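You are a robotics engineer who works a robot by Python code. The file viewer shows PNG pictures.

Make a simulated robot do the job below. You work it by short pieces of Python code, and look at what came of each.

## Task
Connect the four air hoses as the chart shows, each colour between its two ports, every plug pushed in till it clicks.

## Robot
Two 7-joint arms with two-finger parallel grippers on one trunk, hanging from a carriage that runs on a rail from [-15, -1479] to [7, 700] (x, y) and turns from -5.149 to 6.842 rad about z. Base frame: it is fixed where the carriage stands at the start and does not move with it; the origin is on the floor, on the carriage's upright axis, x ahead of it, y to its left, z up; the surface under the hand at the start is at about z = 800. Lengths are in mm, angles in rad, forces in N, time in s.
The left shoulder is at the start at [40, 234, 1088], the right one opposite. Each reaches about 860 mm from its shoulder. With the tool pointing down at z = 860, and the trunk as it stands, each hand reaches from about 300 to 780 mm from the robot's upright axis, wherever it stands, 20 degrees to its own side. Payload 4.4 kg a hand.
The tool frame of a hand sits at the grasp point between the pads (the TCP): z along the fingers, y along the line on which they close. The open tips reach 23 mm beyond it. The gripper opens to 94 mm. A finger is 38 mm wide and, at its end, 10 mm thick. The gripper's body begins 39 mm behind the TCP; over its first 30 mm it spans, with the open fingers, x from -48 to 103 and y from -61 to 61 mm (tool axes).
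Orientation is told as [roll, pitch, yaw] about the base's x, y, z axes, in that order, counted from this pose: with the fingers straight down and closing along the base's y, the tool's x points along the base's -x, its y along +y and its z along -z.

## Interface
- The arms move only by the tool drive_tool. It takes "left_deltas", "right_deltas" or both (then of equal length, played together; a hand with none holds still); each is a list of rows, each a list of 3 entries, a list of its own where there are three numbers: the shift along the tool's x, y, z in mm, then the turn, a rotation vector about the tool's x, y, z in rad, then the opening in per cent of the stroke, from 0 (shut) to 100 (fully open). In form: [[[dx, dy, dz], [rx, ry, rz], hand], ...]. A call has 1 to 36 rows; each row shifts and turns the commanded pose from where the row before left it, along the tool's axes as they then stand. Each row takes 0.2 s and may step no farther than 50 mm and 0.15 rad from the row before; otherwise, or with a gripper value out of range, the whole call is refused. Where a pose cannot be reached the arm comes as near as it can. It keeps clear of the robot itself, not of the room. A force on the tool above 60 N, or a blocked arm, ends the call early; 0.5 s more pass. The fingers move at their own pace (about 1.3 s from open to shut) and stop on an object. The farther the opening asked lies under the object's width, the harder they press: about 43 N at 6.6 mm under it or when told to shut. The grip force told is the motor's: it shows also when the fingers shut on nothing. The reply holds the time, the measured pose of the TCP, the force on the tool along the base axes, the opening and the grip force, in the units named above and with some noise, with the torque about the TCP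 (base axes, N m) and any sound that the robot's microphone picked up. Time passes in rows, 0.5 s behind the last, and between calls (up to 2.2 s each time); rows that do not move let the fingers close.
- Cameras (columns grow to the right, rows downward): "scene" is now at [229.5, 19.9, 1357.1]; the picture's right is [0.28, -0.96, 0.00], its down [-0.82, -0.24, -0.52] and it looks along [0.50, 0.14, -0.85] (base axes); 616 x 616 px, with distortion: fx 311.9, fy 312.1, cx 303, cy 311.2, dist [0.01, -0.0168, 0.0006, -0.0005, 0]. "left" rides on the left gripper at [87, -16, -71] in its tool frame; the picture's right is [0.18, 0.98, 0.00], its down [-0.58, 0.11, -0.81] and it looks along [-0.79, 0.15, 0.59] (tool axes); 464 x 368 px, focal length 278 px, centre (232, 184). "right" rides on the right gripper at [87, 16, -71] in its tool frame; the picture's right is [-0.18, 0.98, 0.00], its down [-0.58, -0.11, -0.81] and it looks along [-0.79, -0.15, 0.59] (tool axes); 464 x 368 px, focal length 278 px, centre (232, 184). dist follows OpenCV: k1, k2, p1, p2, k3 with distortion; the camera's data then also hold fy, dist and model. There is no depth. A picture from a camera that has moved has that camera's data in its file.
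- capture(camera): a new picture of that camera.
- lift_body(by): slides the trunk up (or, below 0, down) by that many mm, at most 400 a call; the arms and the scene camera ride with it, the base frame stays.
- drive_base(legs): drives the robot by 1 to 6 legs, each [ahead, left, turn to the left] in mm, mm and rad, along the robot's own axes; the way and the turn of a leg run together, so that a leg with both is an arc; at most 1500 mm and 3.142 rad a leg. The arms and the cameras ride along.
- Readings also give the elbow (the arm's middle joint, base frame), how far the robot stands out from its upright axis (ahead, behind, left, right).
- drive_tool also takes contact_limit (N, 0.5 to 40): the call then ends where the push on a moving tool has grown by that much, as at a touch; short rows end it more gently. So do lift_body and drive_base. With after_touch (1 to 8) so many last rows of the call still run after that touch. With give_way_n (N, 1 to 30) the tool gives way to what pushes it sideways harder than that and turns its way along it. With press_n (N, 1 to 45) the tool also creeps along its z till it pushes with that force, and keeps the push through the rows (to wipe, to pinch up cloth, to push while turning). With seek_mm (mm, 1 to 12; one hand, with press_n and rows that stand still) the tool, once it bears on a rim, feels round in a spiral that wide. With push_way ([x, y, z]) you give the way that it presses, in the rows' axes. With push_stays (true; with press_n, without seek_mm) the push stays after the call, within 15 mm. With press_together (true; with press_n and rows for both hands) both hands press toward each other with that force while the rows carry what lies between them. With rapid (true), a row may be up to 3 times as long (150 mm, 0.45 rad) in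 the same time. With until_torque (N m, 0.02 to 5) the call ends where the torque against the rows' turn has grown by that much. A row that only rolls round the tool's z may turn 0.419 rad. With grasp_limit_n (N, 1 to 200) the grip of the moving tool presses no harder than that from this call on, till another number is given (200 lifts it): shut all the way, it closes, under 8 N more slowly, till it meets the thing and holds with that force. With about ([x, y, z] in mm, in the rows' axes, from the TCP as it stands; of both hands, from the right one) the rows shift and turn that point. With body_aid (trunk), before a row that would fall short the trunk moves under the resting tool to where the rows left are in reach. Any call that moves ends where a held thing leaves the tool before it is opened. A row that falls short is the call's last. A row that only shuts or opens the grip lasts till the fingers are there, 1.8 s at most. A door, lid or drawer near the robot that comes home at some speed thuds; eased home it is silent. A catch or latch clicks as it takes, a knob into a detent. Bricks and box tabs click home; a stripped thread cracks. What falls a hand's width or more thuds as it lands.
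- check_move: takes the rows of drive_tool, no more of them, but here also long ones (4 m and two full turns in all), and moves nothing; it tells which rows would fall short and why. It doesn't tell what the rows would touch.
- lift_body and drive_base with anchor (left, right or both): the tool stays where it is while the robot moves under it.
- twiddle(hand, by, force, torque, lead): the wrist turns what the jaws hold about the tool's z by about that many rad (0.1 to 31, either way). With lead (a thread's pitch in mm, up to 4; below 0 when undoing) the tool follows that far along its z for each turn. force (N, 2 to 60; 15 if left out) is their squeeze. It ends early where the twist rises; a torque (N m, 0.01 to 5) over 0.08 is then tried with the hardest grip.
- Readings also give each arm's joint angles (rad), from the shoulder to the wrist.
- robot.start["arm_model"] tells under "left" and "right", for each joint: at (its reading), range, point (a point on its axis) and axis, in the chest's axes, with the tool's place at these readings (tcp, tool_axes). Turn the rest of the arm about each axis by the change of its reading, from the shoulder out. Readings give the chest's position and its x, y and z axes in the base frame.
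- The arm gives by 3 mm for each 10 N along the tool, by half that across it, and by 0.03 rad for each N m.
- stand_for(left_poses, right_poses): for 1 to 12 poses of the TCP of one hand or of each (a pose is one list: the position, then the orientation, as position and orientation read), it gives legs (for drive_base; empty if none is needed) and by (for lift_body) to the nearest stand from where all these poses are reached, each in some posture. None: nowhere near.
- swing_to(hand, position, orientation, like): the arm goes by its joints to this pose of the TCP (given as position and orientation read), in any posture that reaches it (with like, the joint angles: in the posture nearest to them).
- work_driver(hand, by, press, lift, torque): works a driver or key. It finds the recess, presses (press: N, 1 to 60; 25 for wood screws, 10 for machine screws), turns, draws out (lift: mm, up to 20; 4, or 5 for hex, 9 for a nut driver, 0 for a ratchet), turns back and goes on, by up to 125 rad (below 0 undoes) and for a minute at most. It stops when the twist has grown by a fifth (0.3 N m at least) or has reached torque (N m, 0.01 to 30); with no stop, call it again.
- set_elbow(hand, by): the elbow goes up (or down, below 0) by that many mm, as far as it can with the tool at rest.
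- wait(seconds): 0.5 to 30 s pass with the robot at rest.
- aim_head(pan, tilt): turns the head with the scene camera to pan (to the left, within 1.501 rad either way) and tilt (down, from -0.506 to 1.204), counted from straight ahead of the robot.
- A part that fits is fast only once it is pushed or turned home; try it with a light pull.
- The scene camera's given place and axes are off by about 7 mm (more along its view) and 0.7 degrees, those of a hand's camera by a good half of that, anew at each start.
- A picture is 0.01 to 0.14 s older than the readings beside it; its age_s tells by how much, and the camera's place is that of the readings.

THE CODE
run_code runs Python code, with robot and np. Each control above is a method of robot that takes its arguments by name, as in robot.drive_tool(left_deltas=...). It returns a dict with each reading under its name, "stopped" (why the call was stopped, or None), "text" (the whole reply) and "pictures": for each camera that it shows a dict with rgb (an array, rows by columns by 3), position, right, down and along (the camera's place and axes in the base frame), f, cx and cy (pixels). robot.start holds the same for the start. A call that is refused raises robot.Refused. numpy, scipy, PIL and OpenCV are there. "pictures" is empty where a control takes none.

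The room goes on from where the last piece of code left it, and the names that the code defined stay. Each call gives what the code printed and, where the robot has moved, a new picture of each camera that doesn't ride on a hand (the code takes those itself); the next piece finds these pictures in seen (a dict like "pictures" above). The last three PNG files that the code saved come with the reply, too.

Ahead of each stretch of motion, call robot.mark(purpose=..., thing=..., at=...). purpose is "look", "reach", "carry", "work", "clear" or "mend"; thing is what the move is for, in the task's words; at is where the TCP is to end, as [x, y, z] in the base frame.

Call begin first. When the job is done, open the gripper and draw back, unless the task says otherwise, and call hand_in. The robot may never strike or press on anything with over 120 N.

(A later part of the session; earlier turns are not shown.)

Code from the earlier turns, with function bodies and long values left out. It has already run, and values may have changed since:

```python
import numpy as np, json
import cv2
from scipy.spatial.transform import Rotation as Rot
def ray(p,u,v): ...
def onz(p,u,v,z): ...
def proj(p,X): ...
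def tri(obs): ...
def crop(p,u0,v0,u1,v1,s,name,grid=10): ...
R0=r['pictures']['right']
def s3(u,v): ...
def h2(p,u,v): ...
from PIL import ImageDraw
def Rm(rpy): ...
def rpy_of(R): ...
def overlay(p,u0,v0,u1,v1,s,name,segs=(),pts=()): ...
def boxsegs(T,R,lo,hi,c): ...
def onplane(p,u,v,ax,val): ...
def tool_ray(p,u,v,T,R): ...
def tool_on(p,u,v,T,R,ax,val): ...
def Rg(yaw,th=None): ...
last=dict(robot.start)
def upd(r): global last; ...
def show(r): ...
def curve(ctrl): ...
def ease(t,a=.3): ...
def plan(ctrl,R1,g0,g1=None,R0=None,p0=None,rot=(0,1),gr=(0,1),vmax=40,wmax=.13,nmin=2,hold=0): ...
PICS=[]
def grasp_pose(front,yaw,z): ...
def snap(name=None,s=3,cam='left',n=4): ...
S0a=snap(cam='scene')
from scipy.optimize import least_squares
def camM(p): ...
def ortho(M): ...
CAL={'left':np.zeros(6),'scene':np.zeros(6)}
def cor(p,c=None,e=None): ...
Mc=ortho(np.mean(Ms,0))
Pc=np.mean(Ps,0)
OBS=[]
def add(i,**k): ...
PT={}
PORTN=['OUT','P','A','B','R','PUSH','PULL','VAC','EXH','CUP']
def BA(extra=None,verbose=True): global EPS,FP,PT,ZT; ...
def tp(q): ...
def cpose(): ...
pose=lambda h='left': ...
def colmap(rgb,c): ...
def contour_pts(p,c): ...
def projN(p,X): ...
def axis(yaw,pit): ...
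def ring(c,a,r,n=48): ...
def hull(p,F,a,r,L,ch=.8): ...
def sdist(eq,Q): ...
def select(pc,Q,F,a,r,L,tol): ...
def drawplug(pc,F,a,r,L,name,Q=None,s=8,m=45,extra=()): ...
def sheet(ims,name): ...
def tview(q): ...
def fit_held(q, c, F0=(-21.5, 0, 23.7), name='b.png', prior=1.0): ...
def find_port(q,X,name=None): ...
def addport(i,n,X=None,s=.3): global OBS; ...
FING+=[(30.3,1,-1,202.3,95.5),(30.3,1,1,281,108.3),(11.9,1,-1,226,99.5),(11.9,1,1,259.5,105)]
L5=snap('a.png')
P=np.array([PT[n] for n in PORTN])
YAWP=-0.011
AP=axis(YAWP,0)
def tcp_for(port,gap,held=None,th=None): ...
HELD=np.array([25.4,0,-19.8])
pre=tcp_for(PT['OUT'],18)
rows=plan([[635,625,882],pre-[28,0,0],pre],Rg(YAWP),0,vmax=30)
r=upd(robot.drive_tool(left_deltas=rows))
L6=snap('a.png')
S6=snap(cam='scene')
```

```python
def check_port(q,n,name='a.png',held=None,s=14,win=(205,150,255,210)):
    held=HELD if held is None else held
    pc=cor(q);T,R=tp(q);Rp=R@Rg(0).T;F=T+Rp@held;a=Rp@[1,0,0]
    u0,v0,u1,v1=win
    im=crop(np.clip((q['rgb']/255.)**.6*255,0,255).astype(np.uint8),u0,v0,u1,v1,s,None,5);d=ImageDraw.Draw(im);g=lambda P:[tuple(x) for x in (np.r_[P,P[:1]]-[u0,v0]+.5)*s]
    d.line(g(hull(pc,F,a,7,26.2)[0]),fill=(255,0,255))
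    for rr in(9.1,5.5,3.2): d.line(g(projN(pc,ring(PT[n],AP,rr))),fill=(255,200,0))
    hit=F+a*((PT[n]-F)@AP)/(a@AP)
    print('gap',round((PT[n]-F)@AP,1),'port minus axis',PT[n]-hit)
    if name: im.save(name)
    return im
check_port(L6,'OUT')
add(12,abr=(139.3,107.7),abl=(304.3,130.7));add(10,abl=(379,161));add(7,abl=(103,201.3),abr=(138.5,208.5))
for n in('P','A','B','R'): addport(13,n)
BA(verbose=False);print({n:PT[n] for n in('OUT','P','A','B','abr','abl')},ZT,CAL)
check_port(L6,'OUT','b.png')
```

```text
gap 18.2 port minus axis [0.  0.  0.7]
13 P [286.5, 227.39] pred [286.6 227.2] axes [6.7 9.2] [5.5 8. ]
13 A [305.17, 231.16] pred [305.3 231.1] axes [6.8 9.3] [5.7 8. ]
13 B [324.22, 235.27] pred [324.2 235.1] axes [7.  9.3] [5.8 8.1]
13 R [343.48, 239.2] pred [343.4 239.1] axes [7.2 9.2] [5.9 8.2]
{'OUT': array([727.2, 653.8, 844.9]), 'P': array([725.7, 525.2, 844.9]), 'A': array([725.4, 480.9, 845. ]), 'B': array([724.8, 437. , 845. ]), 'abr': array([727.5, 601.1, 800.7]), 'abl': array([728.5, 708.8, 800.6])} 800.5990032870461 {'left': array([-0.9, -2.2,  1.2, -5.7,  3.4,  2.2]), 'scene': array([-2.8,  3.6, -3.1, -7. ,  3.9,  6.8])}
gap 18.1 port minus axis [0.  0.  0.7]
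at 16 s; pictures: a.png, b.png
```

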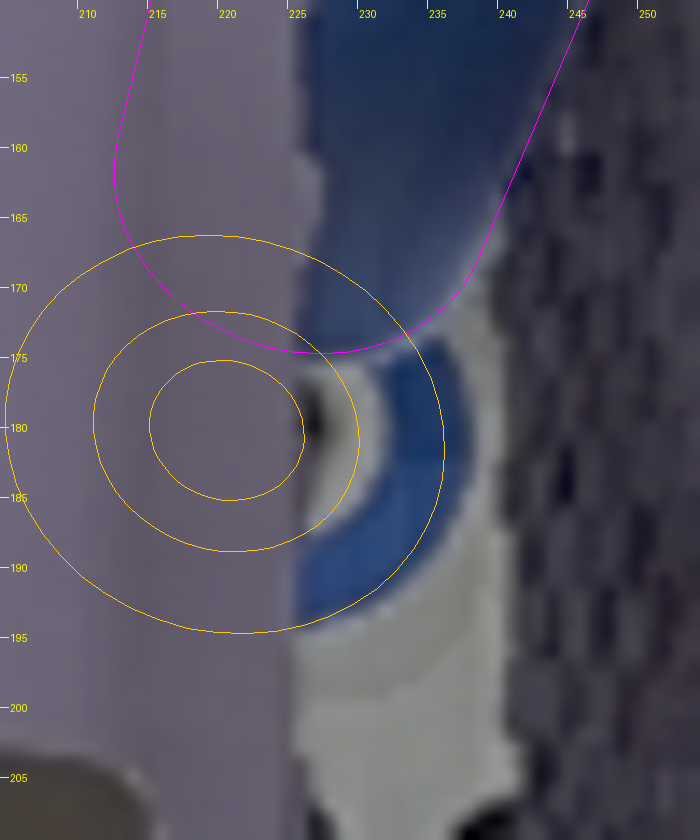

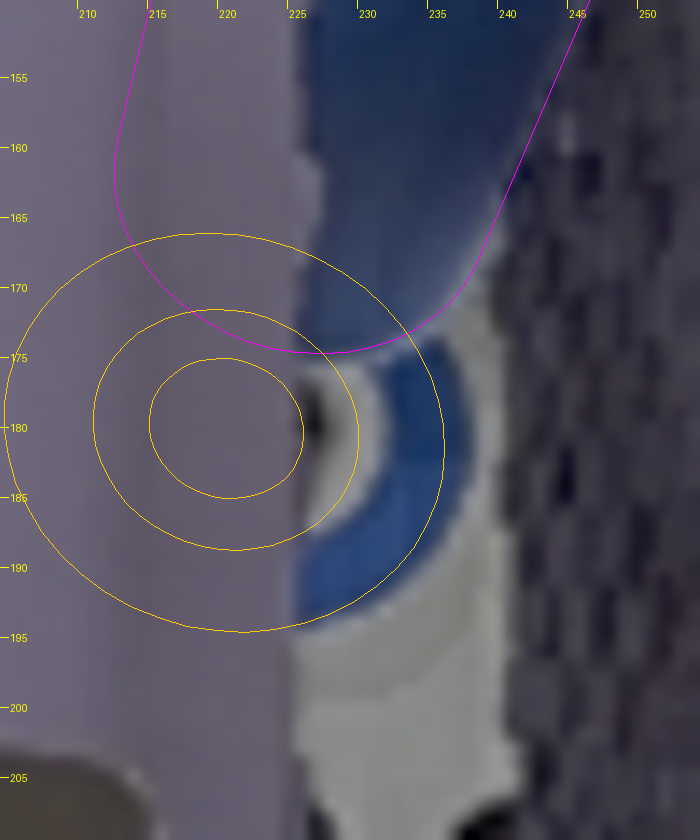

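```python
add(12,OUT=(222.6,179.5,.3));BA(verbose=False);print(PT['OUT'])
def here_port(i,n):  # the port as seen in picture i, on the fitted face plane
    o=[o for o in OBS if o[0]==i and o[1]==n][-1]
    return onplane(cor(PICS[i]),o[2],o[3],0,PT[n][0])
port=here_port(12,'OUT');print(port)
def lin(points,g=0,R=None):
    T,Rr=cpose();rows=[];p=T
    for q in points:
        rows.append([(Rr.T@(np.array(q)-p)).tolist(),[0,0,0],g]);p=np.array(q)
    return rows
def state(port,held=None):
    held=HELD if held is None else held
    T,R=cpose();F=T+R@Rg(0).T@held;d=np.array(port)-F
    print('TCP',T,'rpy',rpy_of(R).round(3).tolist(),'gap %.1f'%(d@AP),'lateral',d-(d@AP)*AP)
robot.mark(purpose='work',thing='push blue plug into AIR SUPPLY OUT',at=tcp_for(port,0).tolist())
rows=lin([tcp_for(port,g) for g in(15,12,10,8,6,4,2,0)])
r=upd(robot.drive_tool(left_deltas=rows,contact_limit=8));show(r);state(port)
L7=snap();check_port(L7,'OUT',win=(200,110,260,210),s=9)
```

```text
[728.  654.8 844.3]
[728. 655. 844.]
stopped: stopped in row 8 (left hand): the force on the tool changed by as much as was asked; the commanded pose now lies on the row's line, as far along as the tool got
time: 17.7
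left_position: [696.4, 653.2, 864.4]
left_orientation: [0.002, -0.172, -0.013]
left_wrist_force: [0.0, 0.3, -1.2]
left_torque: [0.03, 0.11, -0.04]
left_width: 11.8
left_gripper_force: 43.5
left_joint angles: [1.553, 0.635, -1.737, 1.065, -1.571, 1.253, -2.712]
left_elbow: [361.0, 757.5, 1072.9]
left joints allow a turn about the tool's z of: [0.175, -5.585]
robot x, y, heading: [-1.9, 327.9, 0.0]
stopped in row 8 (left hand): the force on the tool changed by as much as was asked; the commanded pose now lies on the row's line, as far along as the tool got
TCP [696.5 653.7 865. ] rpy [-0.0, -0.172, -0.014] gap 6.1 lateral [ 0.   1.7 -1.2]
pic 14 left
gap 6.1 port minus axis [ 0.   1.5 -0.9]
at 18 s; pictures: scene, a.png
```

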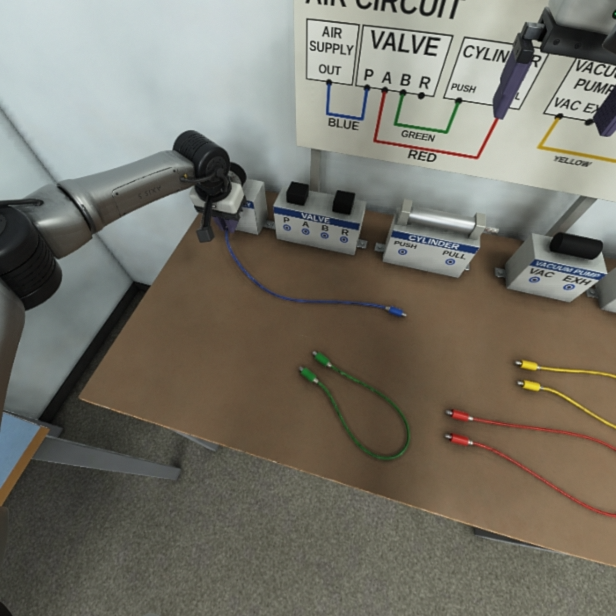

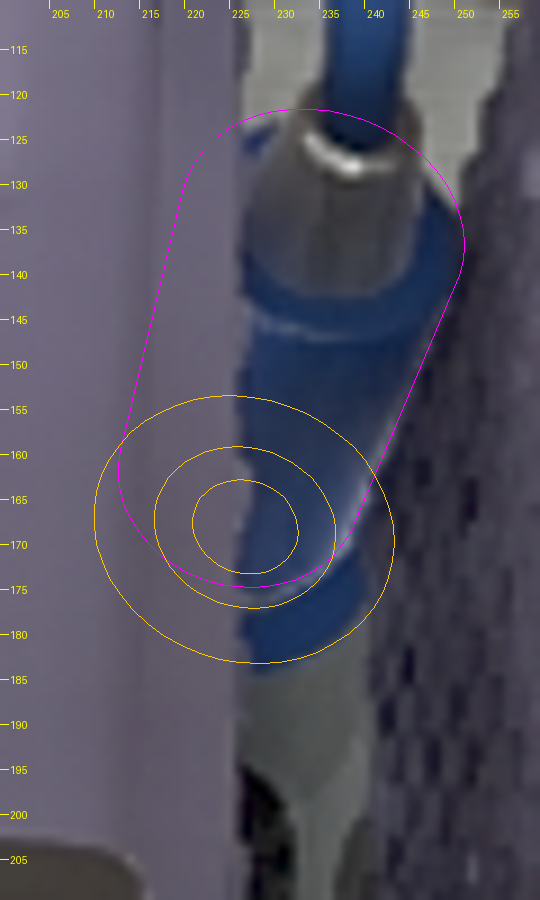

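```python
T,R=cpose()
base=T+np.array([0,.8,-.5])
rows=lin([base+AP*d for d in(1.5,3,4.5,6,7.5,9,10.5)])
r=upd(robot.drive_tool(left_deltas=rows,contact_limit=28));show(r);state(port)
L8=snap();check_port(L8,'OUT',win=(200,110,260,210),s=9)
```

```text
stopped: None
time: 19.4
left_position: [700.9, 653.7, 864.3]
left_orientation: [-0.002, -0.164, -0.015]
left_wrist_force: [-17.6, -3.0, 6.3]
left_torque: [-0.04, 0.14, -0.08]
left_width: 11.9
left_gripper_force: 43.0
left_joint angles: [1.55, 0.609, -1.728, 1.007, -1.555, 1.264, -2.749]
left_elbow: [367.2, 749.2, 1074.4]
left joints allow a turn about the tool's z of: [0.175, -5.76]
robot x, y, heading: [-1.9, 327.8, 0.0]
heard: snap
TCP [701.3 655.3 865.7] rpy [-0.003, -0.167, -0.016] gap 1.5 lateral [ 0.   0.2 -1.7]
pic 15 left
gap 1.5 port minus axis [-0.  -0.  -1.4]
at 19 s; pictures: scene, a.png
```

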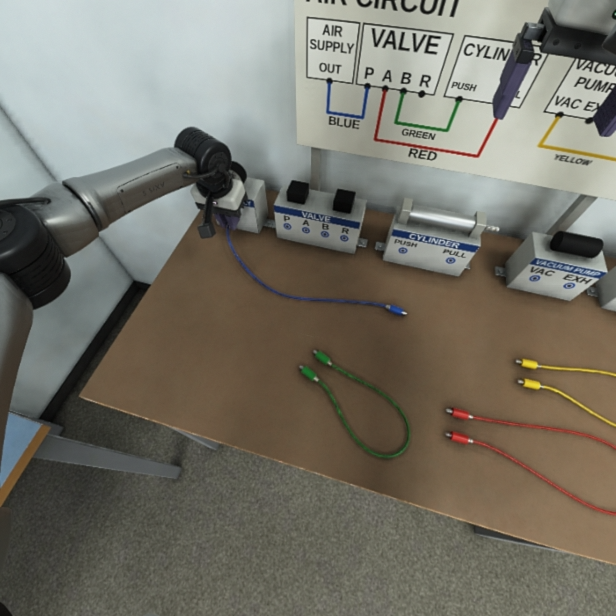

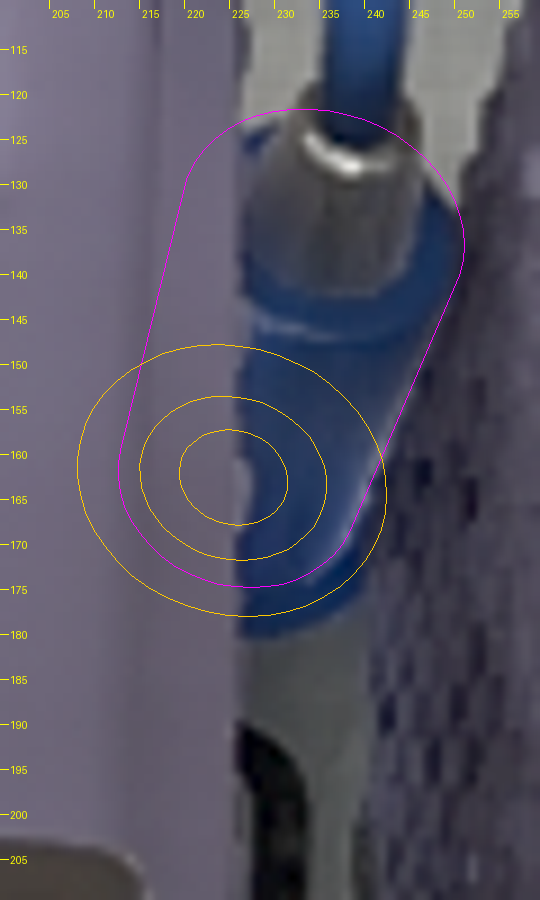

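```python
def rel(ds,g=0):
    T,R=cpose()
    return [[(R.T@np.array(d,float)).tolist(),[0,0,0],g] for d in ds]
robot.mark(purpose='work',thing='light pull on blue plug in AIR SUPPLY OUT',at=[700,655,865])
r=upd(robot.drive_tool(left_deltas=rel([-3*AP+[0,-.2,.4],-2.5*AP+[0,-.2,.4],-2*AP,[0,0,0],[0,0,0]])));show(r);state(port)
L9=snap();check_port(L9,'OUT',win=(200,110,260,210),s=9)
```

```text
stopped: None
time: 20.5
left_position: [700.7, 653.6, 864.1]
left_orientation: [0.002, -0.171, -0.014]
left_wrist_force: [2.6, -0.8, -3.6]
left_mean force: [1.36, -1.38, -3.43]
left_torque: [-0.04, 0.05, 0.0]
left_width: 11.8
left_gripper_force: 42.8
left_joint angles: [1.55, 0.623, -1.731, 1.035, -1.566, 1.255, -2.73]
left_elbow: [365.2, 753.3, 1073.0]
left joints allow a turn about the tool's z of: [0.175, -5.76]
robot x, y, heading: [-1.9, 327.8, 0.0]
TCP [701.2 654.7 864. ] rpy [0.0, -0.174, -0.014] gap 1.4 lateral [ 0.   0.6 -0.2]
pic 16 left
gap 1.4 port minus axis [0.  0.4 0.1]
at 21 s; pictures: scene, a.png
```

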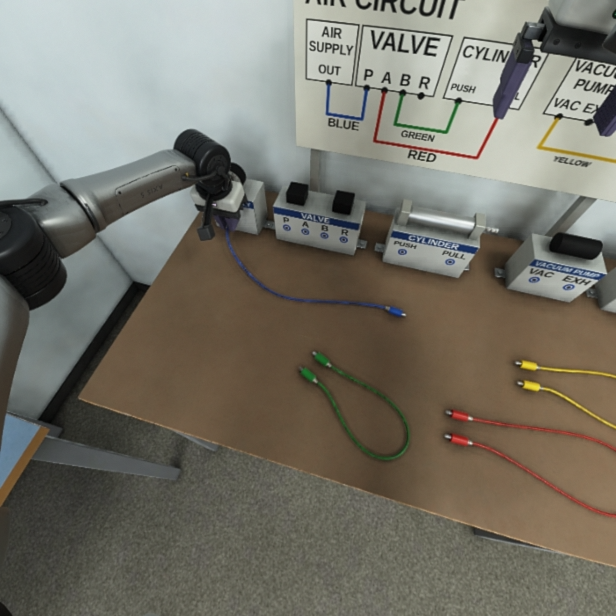

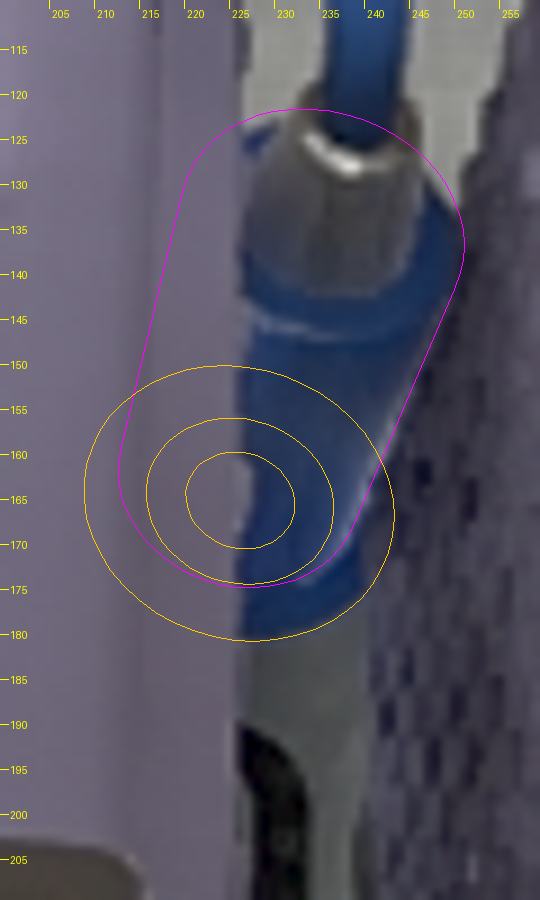

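```python
r=upd(robot.drive_tool(left_deltas=rel([-2*AP+[0,-.2,-.6],[0,0,0],[0,0,0]])));show(r);state(port)
L10=snap();check_port(L10,'OUT',win=(200,110,260,210),s=9)
S7=snap(cam='scene');crop(S7,200,200,460,420,6,'b.png')
```

```text
stopped: None
time: 21.2
left_position: [700.6, 653.5, 864.0]
left_orientation: [0.0, -0.176, -0.016]
left_wrist_force: [5.8, -1.1, -2.3]
left_mean force: [5.33, -1.07, -2.86]
left_torque: [0.01, -0.01, -0.03]
left_width: 11.8
left_gripper_force: 43.3
left_joint angles: [1.548, 0.627, -1.731, 1.045, -1.571, 1.25, -2.723]
left_elbow: [366.3, 753.6, 1073.0]
left joints allow a turn about the tool's z of: [0.175, -5.585]
robot x, y, heading: [-1.9, 327.9, 0.0]
TCP [700.8 654.  864.2] rpy [-0.001, -0.176, -0.013] gap 1.8 lateral [ 0.   1.3 -0.5]
pic 17 left
gap 1.8 port minus axis [ 0.   1.1 -0.2]
pic 18 scene
at 21 s; pictures: scene, a.png, b.png
```

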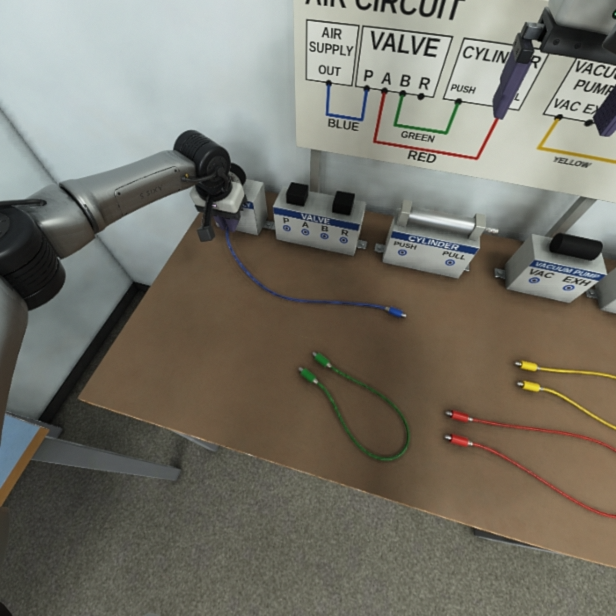

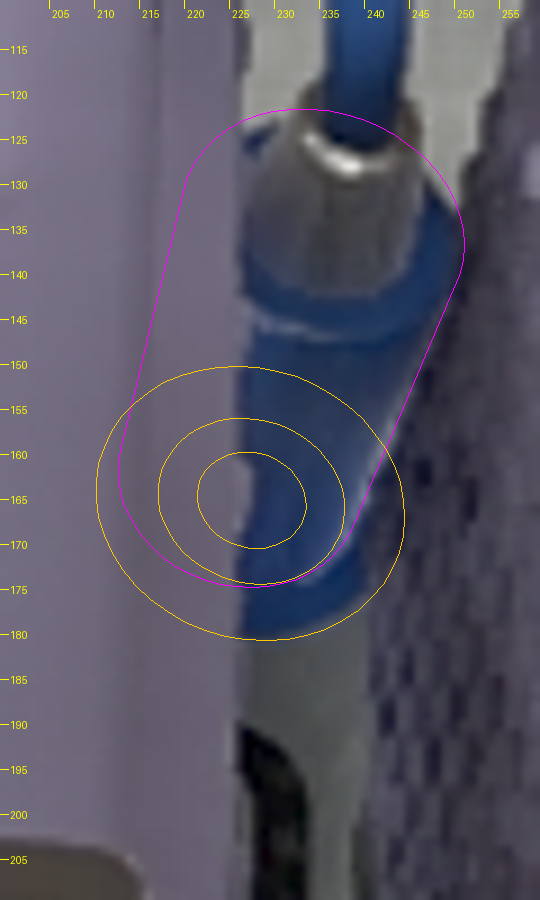

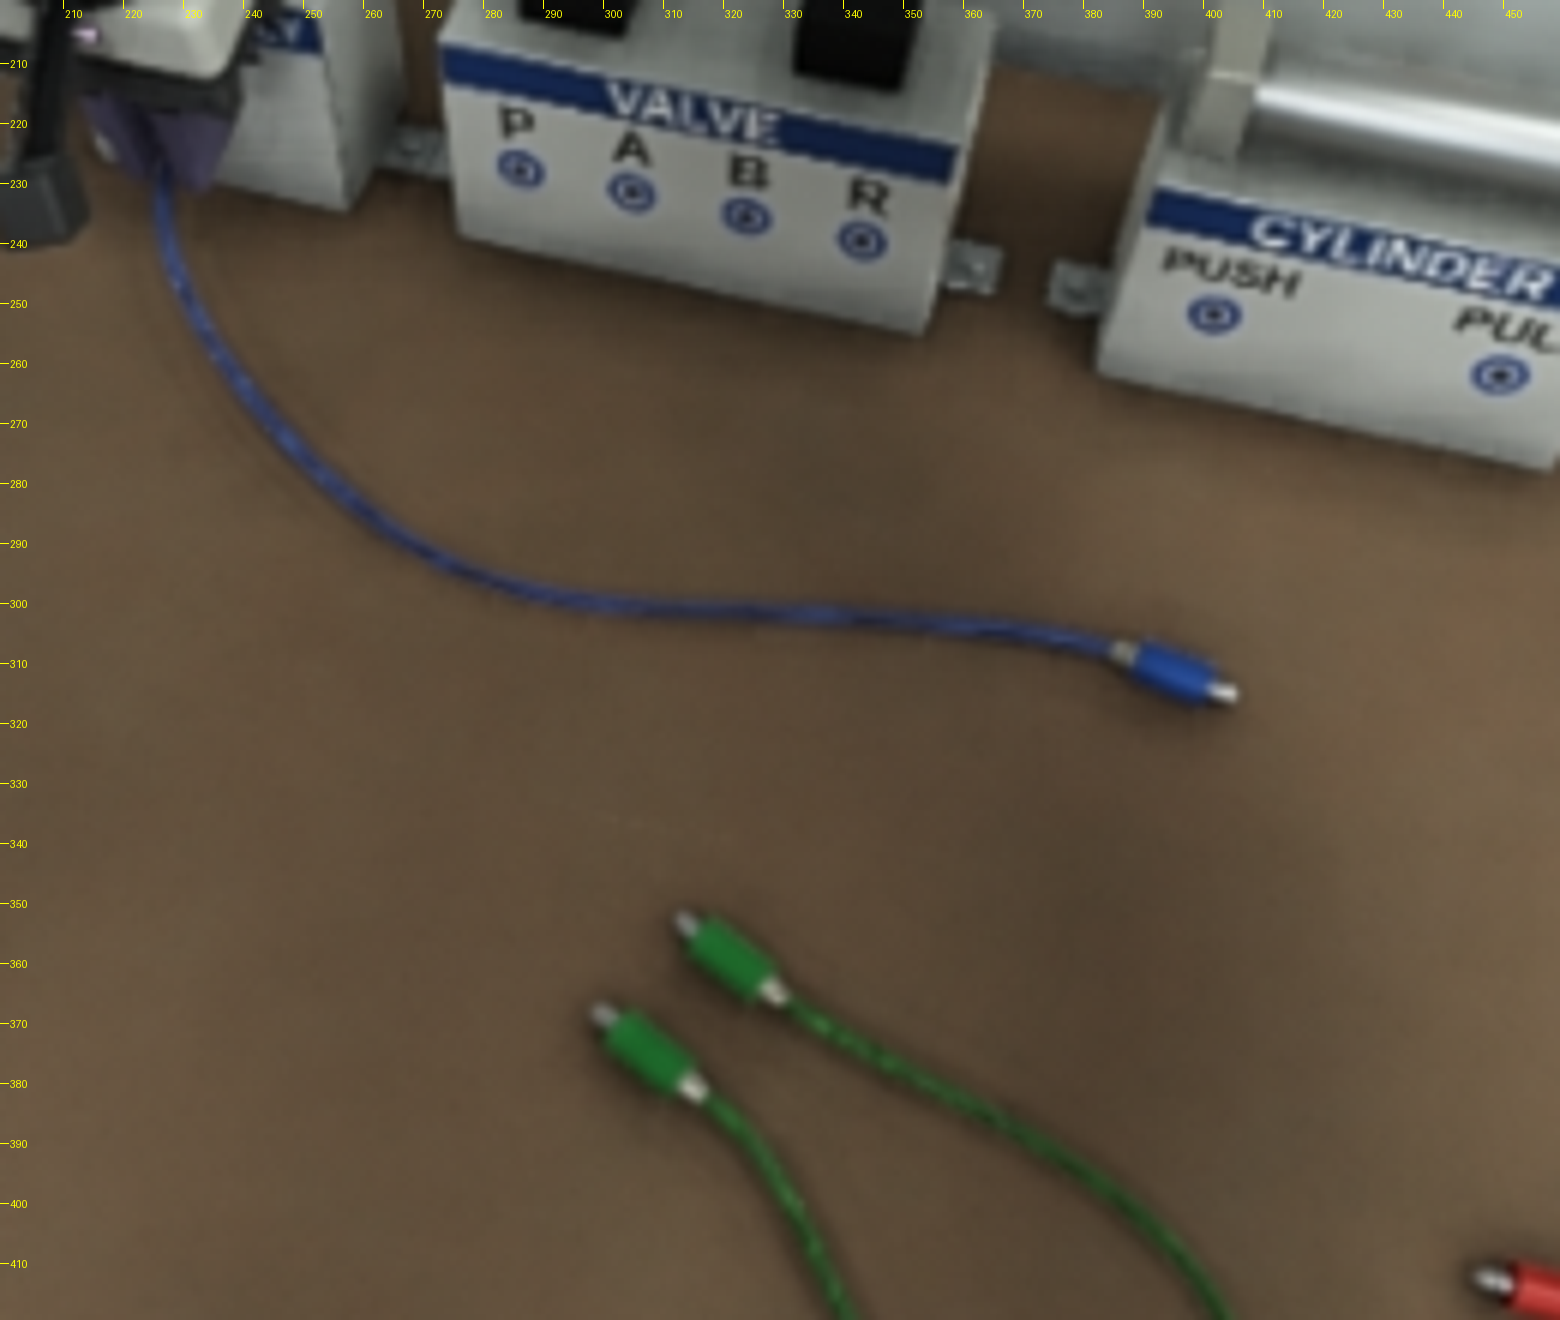

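```python
Sc=cor(S6)
print('floor corner',onz(Sc,137,283,0),onz(Sc,50,420,0),'blue table',onz(Sc,48,430,750),onz(Sc,0,410,750))
crop(S6,370,290,420,330,20,'a.png',5)
def fit_plug(qs,c,F0,yaw0,z=None,name='b.png',s=6,tols=(5,3,1.5),m=45):
    z=ZT+7 if z is None else z
    vs=[cor(q) for q in qs];Qs=[contour_pts(v,c) for v in vs];x=np.r_[F0[0],F0[1],yaw0,6.9]
    for tol in tols:
        sel=[select(v,Q,np.r_[x[:2],z],axis(x[2],0),x[3],26.2,tol) for v,Q in zip(vs,Qs)]
        x=least_squares(lambda x:np.concatenate([sdist(hull(v,np.r_[x[:2],z],axis(x[2],0),x[3],26.2)[1],Q) for v,Q in zip(vs,sel)]+[[(x[3]-6.9)*2]]),x,loss='soft_l1',f_scale=.5,x_scale=[1,1,.05,1]).x
    F=np.r_[x[:2],z];print('plug front',F,'yaw deg %.1f'%np.degrees(x[2]),'r %.2f'%x[3],[len(q) for q in sel])
    sheet([drawplug(v,F,axis(x[2],0),x[3],26.2,None,Q,s,m) for v,Q in zip(vs,sel)],name)
    return F,x[2]
f=onz(Sc,401,313.5,807.6);rr=onz(Sc,388.7,308.7,807.6);print(f,rr,np.degrees(np.arctan2(*(f-rr)[1::-1])))
Fb,yb=fit_plug([S6],'b',f,np.arctan2(*(f-rr)[1::-1]),s=20,m=20,tols=(2,1.5))
```

```text
floor corner [ 941.6 1466.9    0. ] [ 214.  1446.1   -0. ] blue table [205.2 830.4 750. ] [210. 945. 750.]
[591.2 242.1 807.6] [596.  267.8 807.6] -100.54382341847295
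plug front [590.3 241.4 807.6] yaw deg -101.1 r 7.18 [39]
at 21 s; pictures: a.png, b.png
```

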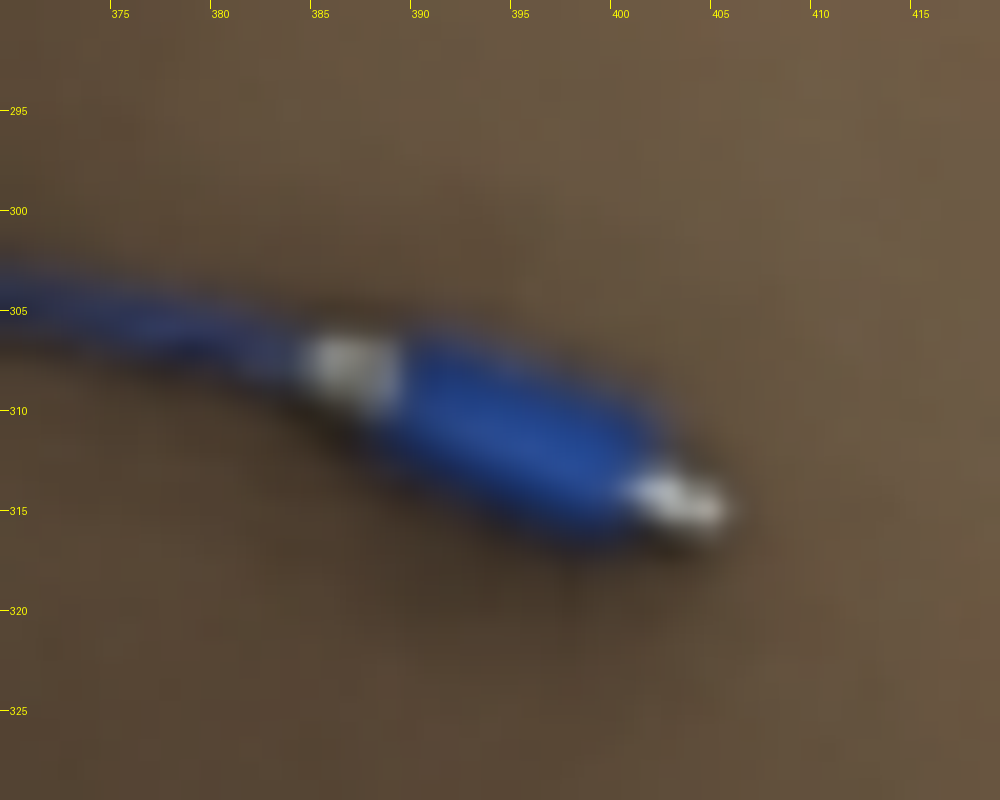

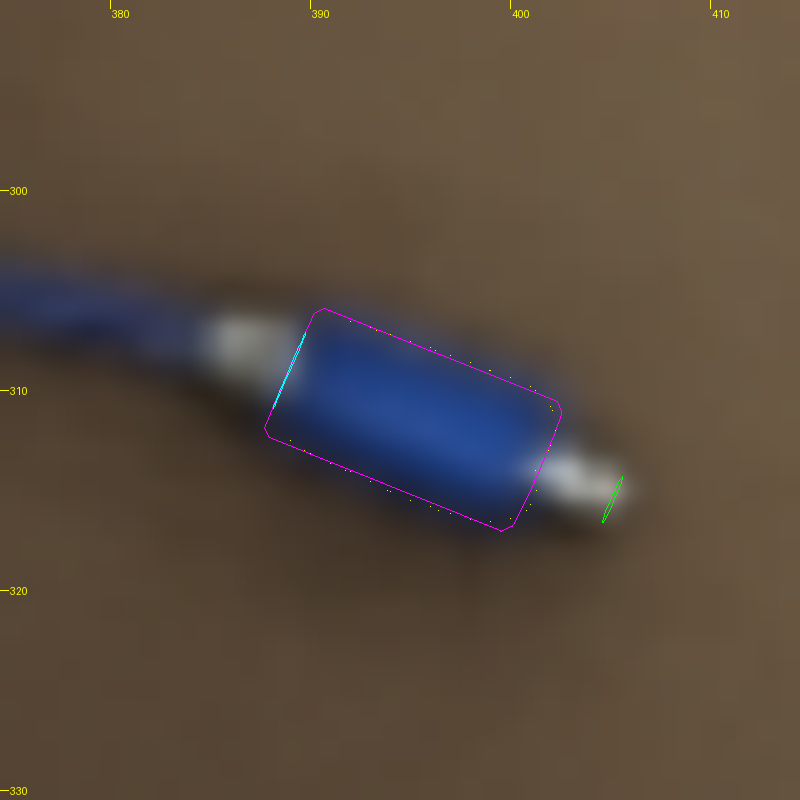

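```python
Rr0=Rm(robot.start['right_orientation'])
MC={'left':Mc,'right':np.diag([1,-1,1.])@Mc@np.diag([-1.,1,1])};PC={'left':Pc,'right':Pc*[1,-1,1]}
print(MC['right'].round(3).tolist(),(Rr0.T@camM(R0)).round(3).tolist())
CAL['right']=np.zeros(6)
CTS={h:{'position':PC[h],'right':MC[h][:,0],'down':MC[h][:,1],'along':MC[h][:,2],'f':278.3,'cx':232.,'cy':184.,'cam':h} for h in MC}
H='left'
def tp(q,h=None):
    h=h or q.get('cam',H)
    Rr=ortho(camM(q))@MC[h].T
    return q['position']-Rr@PC[h],Rr
def cpose(h=None):
    h=h or H
    return tp(robot.capture(camera=h)['pictures'][h],h)
pose=cpose
def snap(name=None,s=3,cam=None,n=4):
    cam=cam or H
    ps=[robot.capture(camera=cam)['pictures'][cam] for _ in range(n)]
    p=dict(ps[-1]);p['rgb']=np.clip(np.mean([x['rgb'].astype(float) for x in ps],0)+.5,0,255).astype(np.uint8)
    for k in('position','right','down','along'): p[k]=np.mean([x[k] for x in ps],0)
    p['cam']=cam;p['w']=last.get(cam+'_width');PICS.append(p)
    if name: crop(p,0,0,p['rgb'].shape[1],p['rgb'].shape[0],s,name,20)
    print('pic',len(PICS)-1,cam)
    return p
def show(r):
    print('stopped:',r['stopped'])
    o='right' if H=='left' else 'left'
    print('\n'.join(x for x in r['text'].split('\n') if not x.startswith((o+'_','chest','trunk travel','stands out','head pan'))))
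def go(rows,**k):
    r=upd(robot.drive_tool(**{H+'_deltas':rows},**k));show(r);T,R=cpose();print('cam TCP',T,rpy_of(R).round(3).tolist());return r
def chk(rows): print(len(rows),'rows:',robot.check_move(**{H+'_deltas':rows})['text'])
T,R=cpose()
park=np.array([610,655,935.])
rows=[[[0,0,0],[0,0,0],30]]+plan([T+[-6,0,40],T+[-35,0,66],park],Rg(0),30,36,vmax=32)
chk(rows)
robot.mark(purpose='clear',thing='blue plug in AIR SUPPLY OUT',at=park.tolist())
r=go(rows)
L11=snap('a.png');R1=snap('b.png',cam='right');S8=snap(cam='scene')
```

```text
[[-0.184, -0.582, -0.792], [0.983, -0.109, -0.148], [-0.0, -0.806, 0.592]] [[-0.184, -0.582, -0.793], [0.983, -0.107, -0.149], [0.002, -0.807, 0.591]]
7 rows: every row is in reach
stopped: None
time: 24.6
left_position: [608.0, 653.2, 935.2]
left_orientation: [0.0, -0.17, 0.001]
left_wrist_force: [0.8, 1.0, -0.1]
left_torque: [0.02, -0.01, 0.0]
left_width: 35.9
left_gripper_force: 0.1
left_joint angles: [1.688, 0.88, -1.719, 1.546, -1.6, 1.381, -2.468]
left_elbow: [306.3, 828.2, 1110.4]
left joints allow a turn about the tool's z of: [0.524, -5.411]
robot x, y, heading: [-1.9, 327.9, 0.0]
cam TCP [608.4 655.8 934.2] [-0.001, -0.169, -0.001]
pic 19 left
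pic 20 right
pic 21 scene
at 25 s; pictures: scene, a.png, b.png
```

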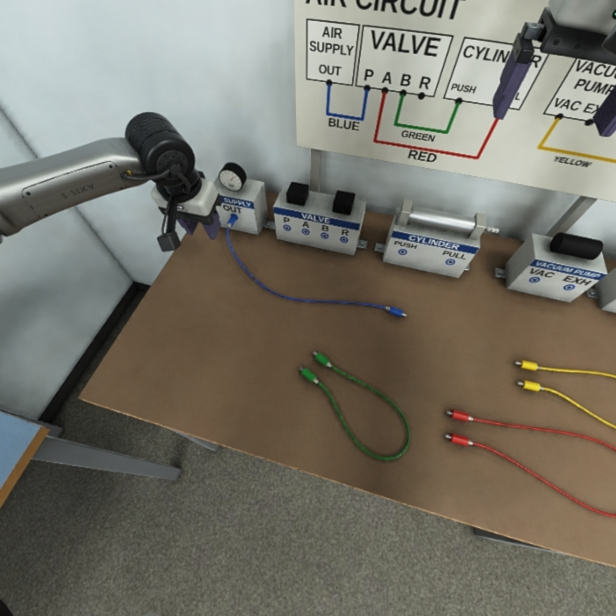

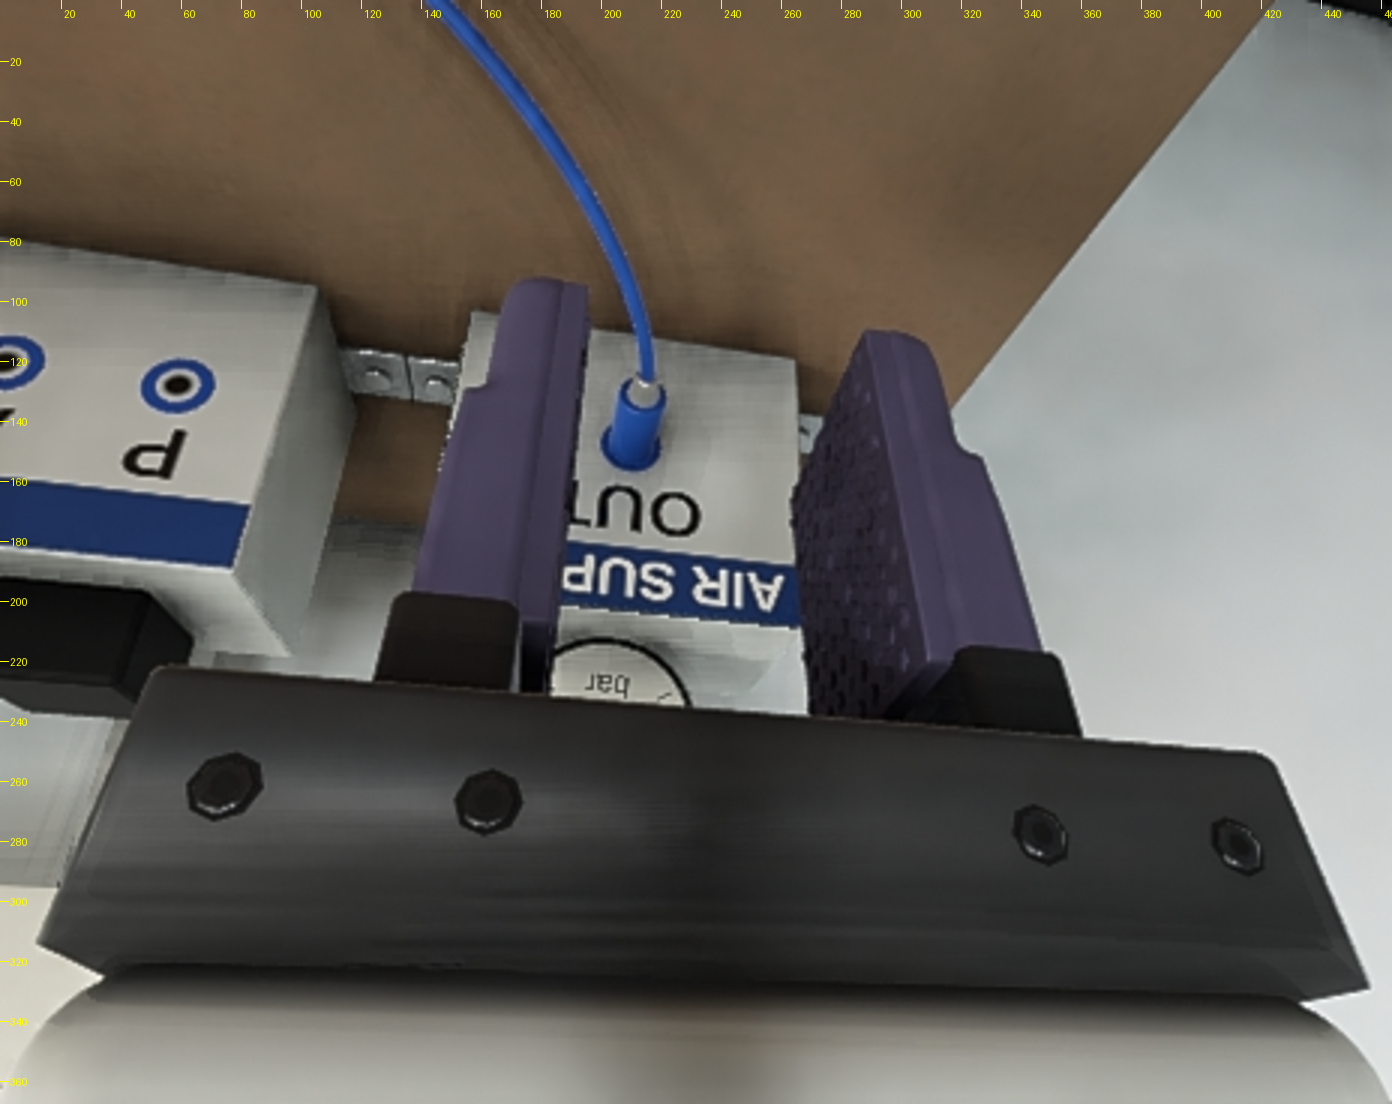

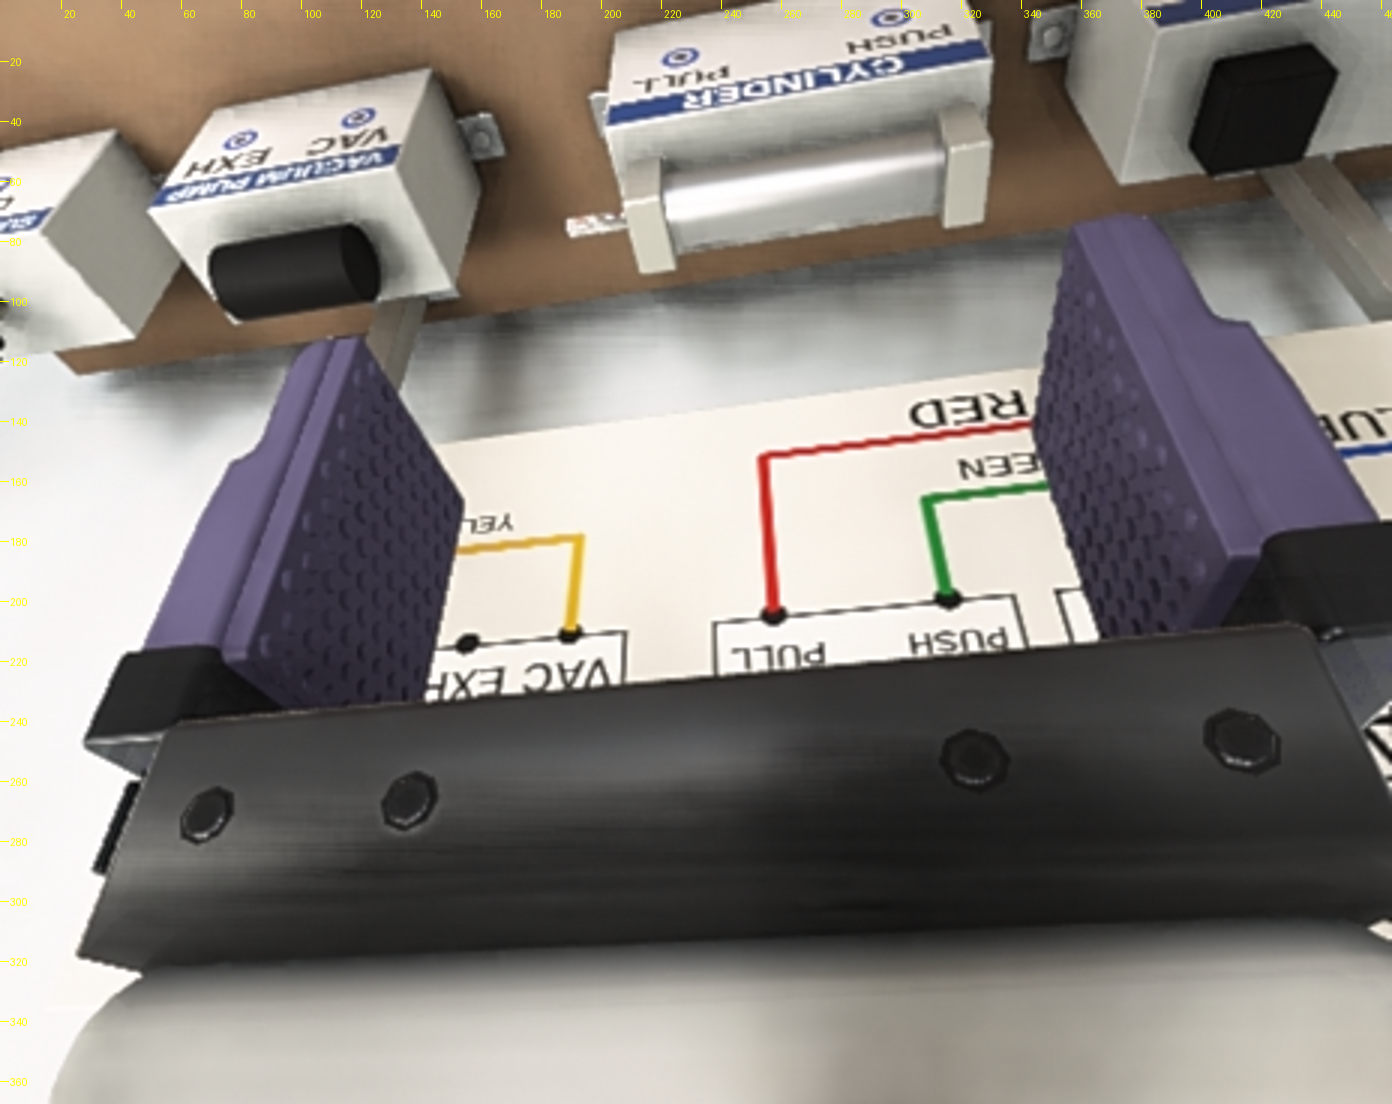

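```python
H='right'
pg,R=grasp_pose(Fb,yb,827.4);hov=pg+[0,0,55]
rows=plan([hov+[0,-15,130],hov],R,100,36,rot=(0,.95),wmax=.14)
chk(rows)
robot.mark(purpose='reach',thing='blue hose, second plug',at=pg.tolist())
r=go(rows);print(hov)
R2=snap('a.png')
crop(R1,100,60,380,180,6,'b.png',5)
```

```text
18 rows: every row is in reach
stopped: None
time: 28.5
right_position: [593.7, 265.9, 882.3]
right_orientation: [-0.001, -0.174, -1.763]
right_wrist_force: [-0.4, -0.3, -0.5]
right_torque: [0.03, -0.02, -0.02]
right_width: 33.9
right_gripper_force: 0.1
right_joint angles: [1.681, 0.229, -1.887, 1.311, -1.445, 1.485, -0.326]
right_elbow: [412.9, 34.8, 1114.6]
right joints allow a turn about the tool's z of: [3.316, -2.618]
robot x, y, heading: [-1.9, 327.8, 0.0]
cam TCP [593.6 265.7 881.4] [-0.001, -0.176, -1.765]
[595.2 266.6 882.4]
pic 22 right
at 29 s; pictures: scene, a.png, b.png
```

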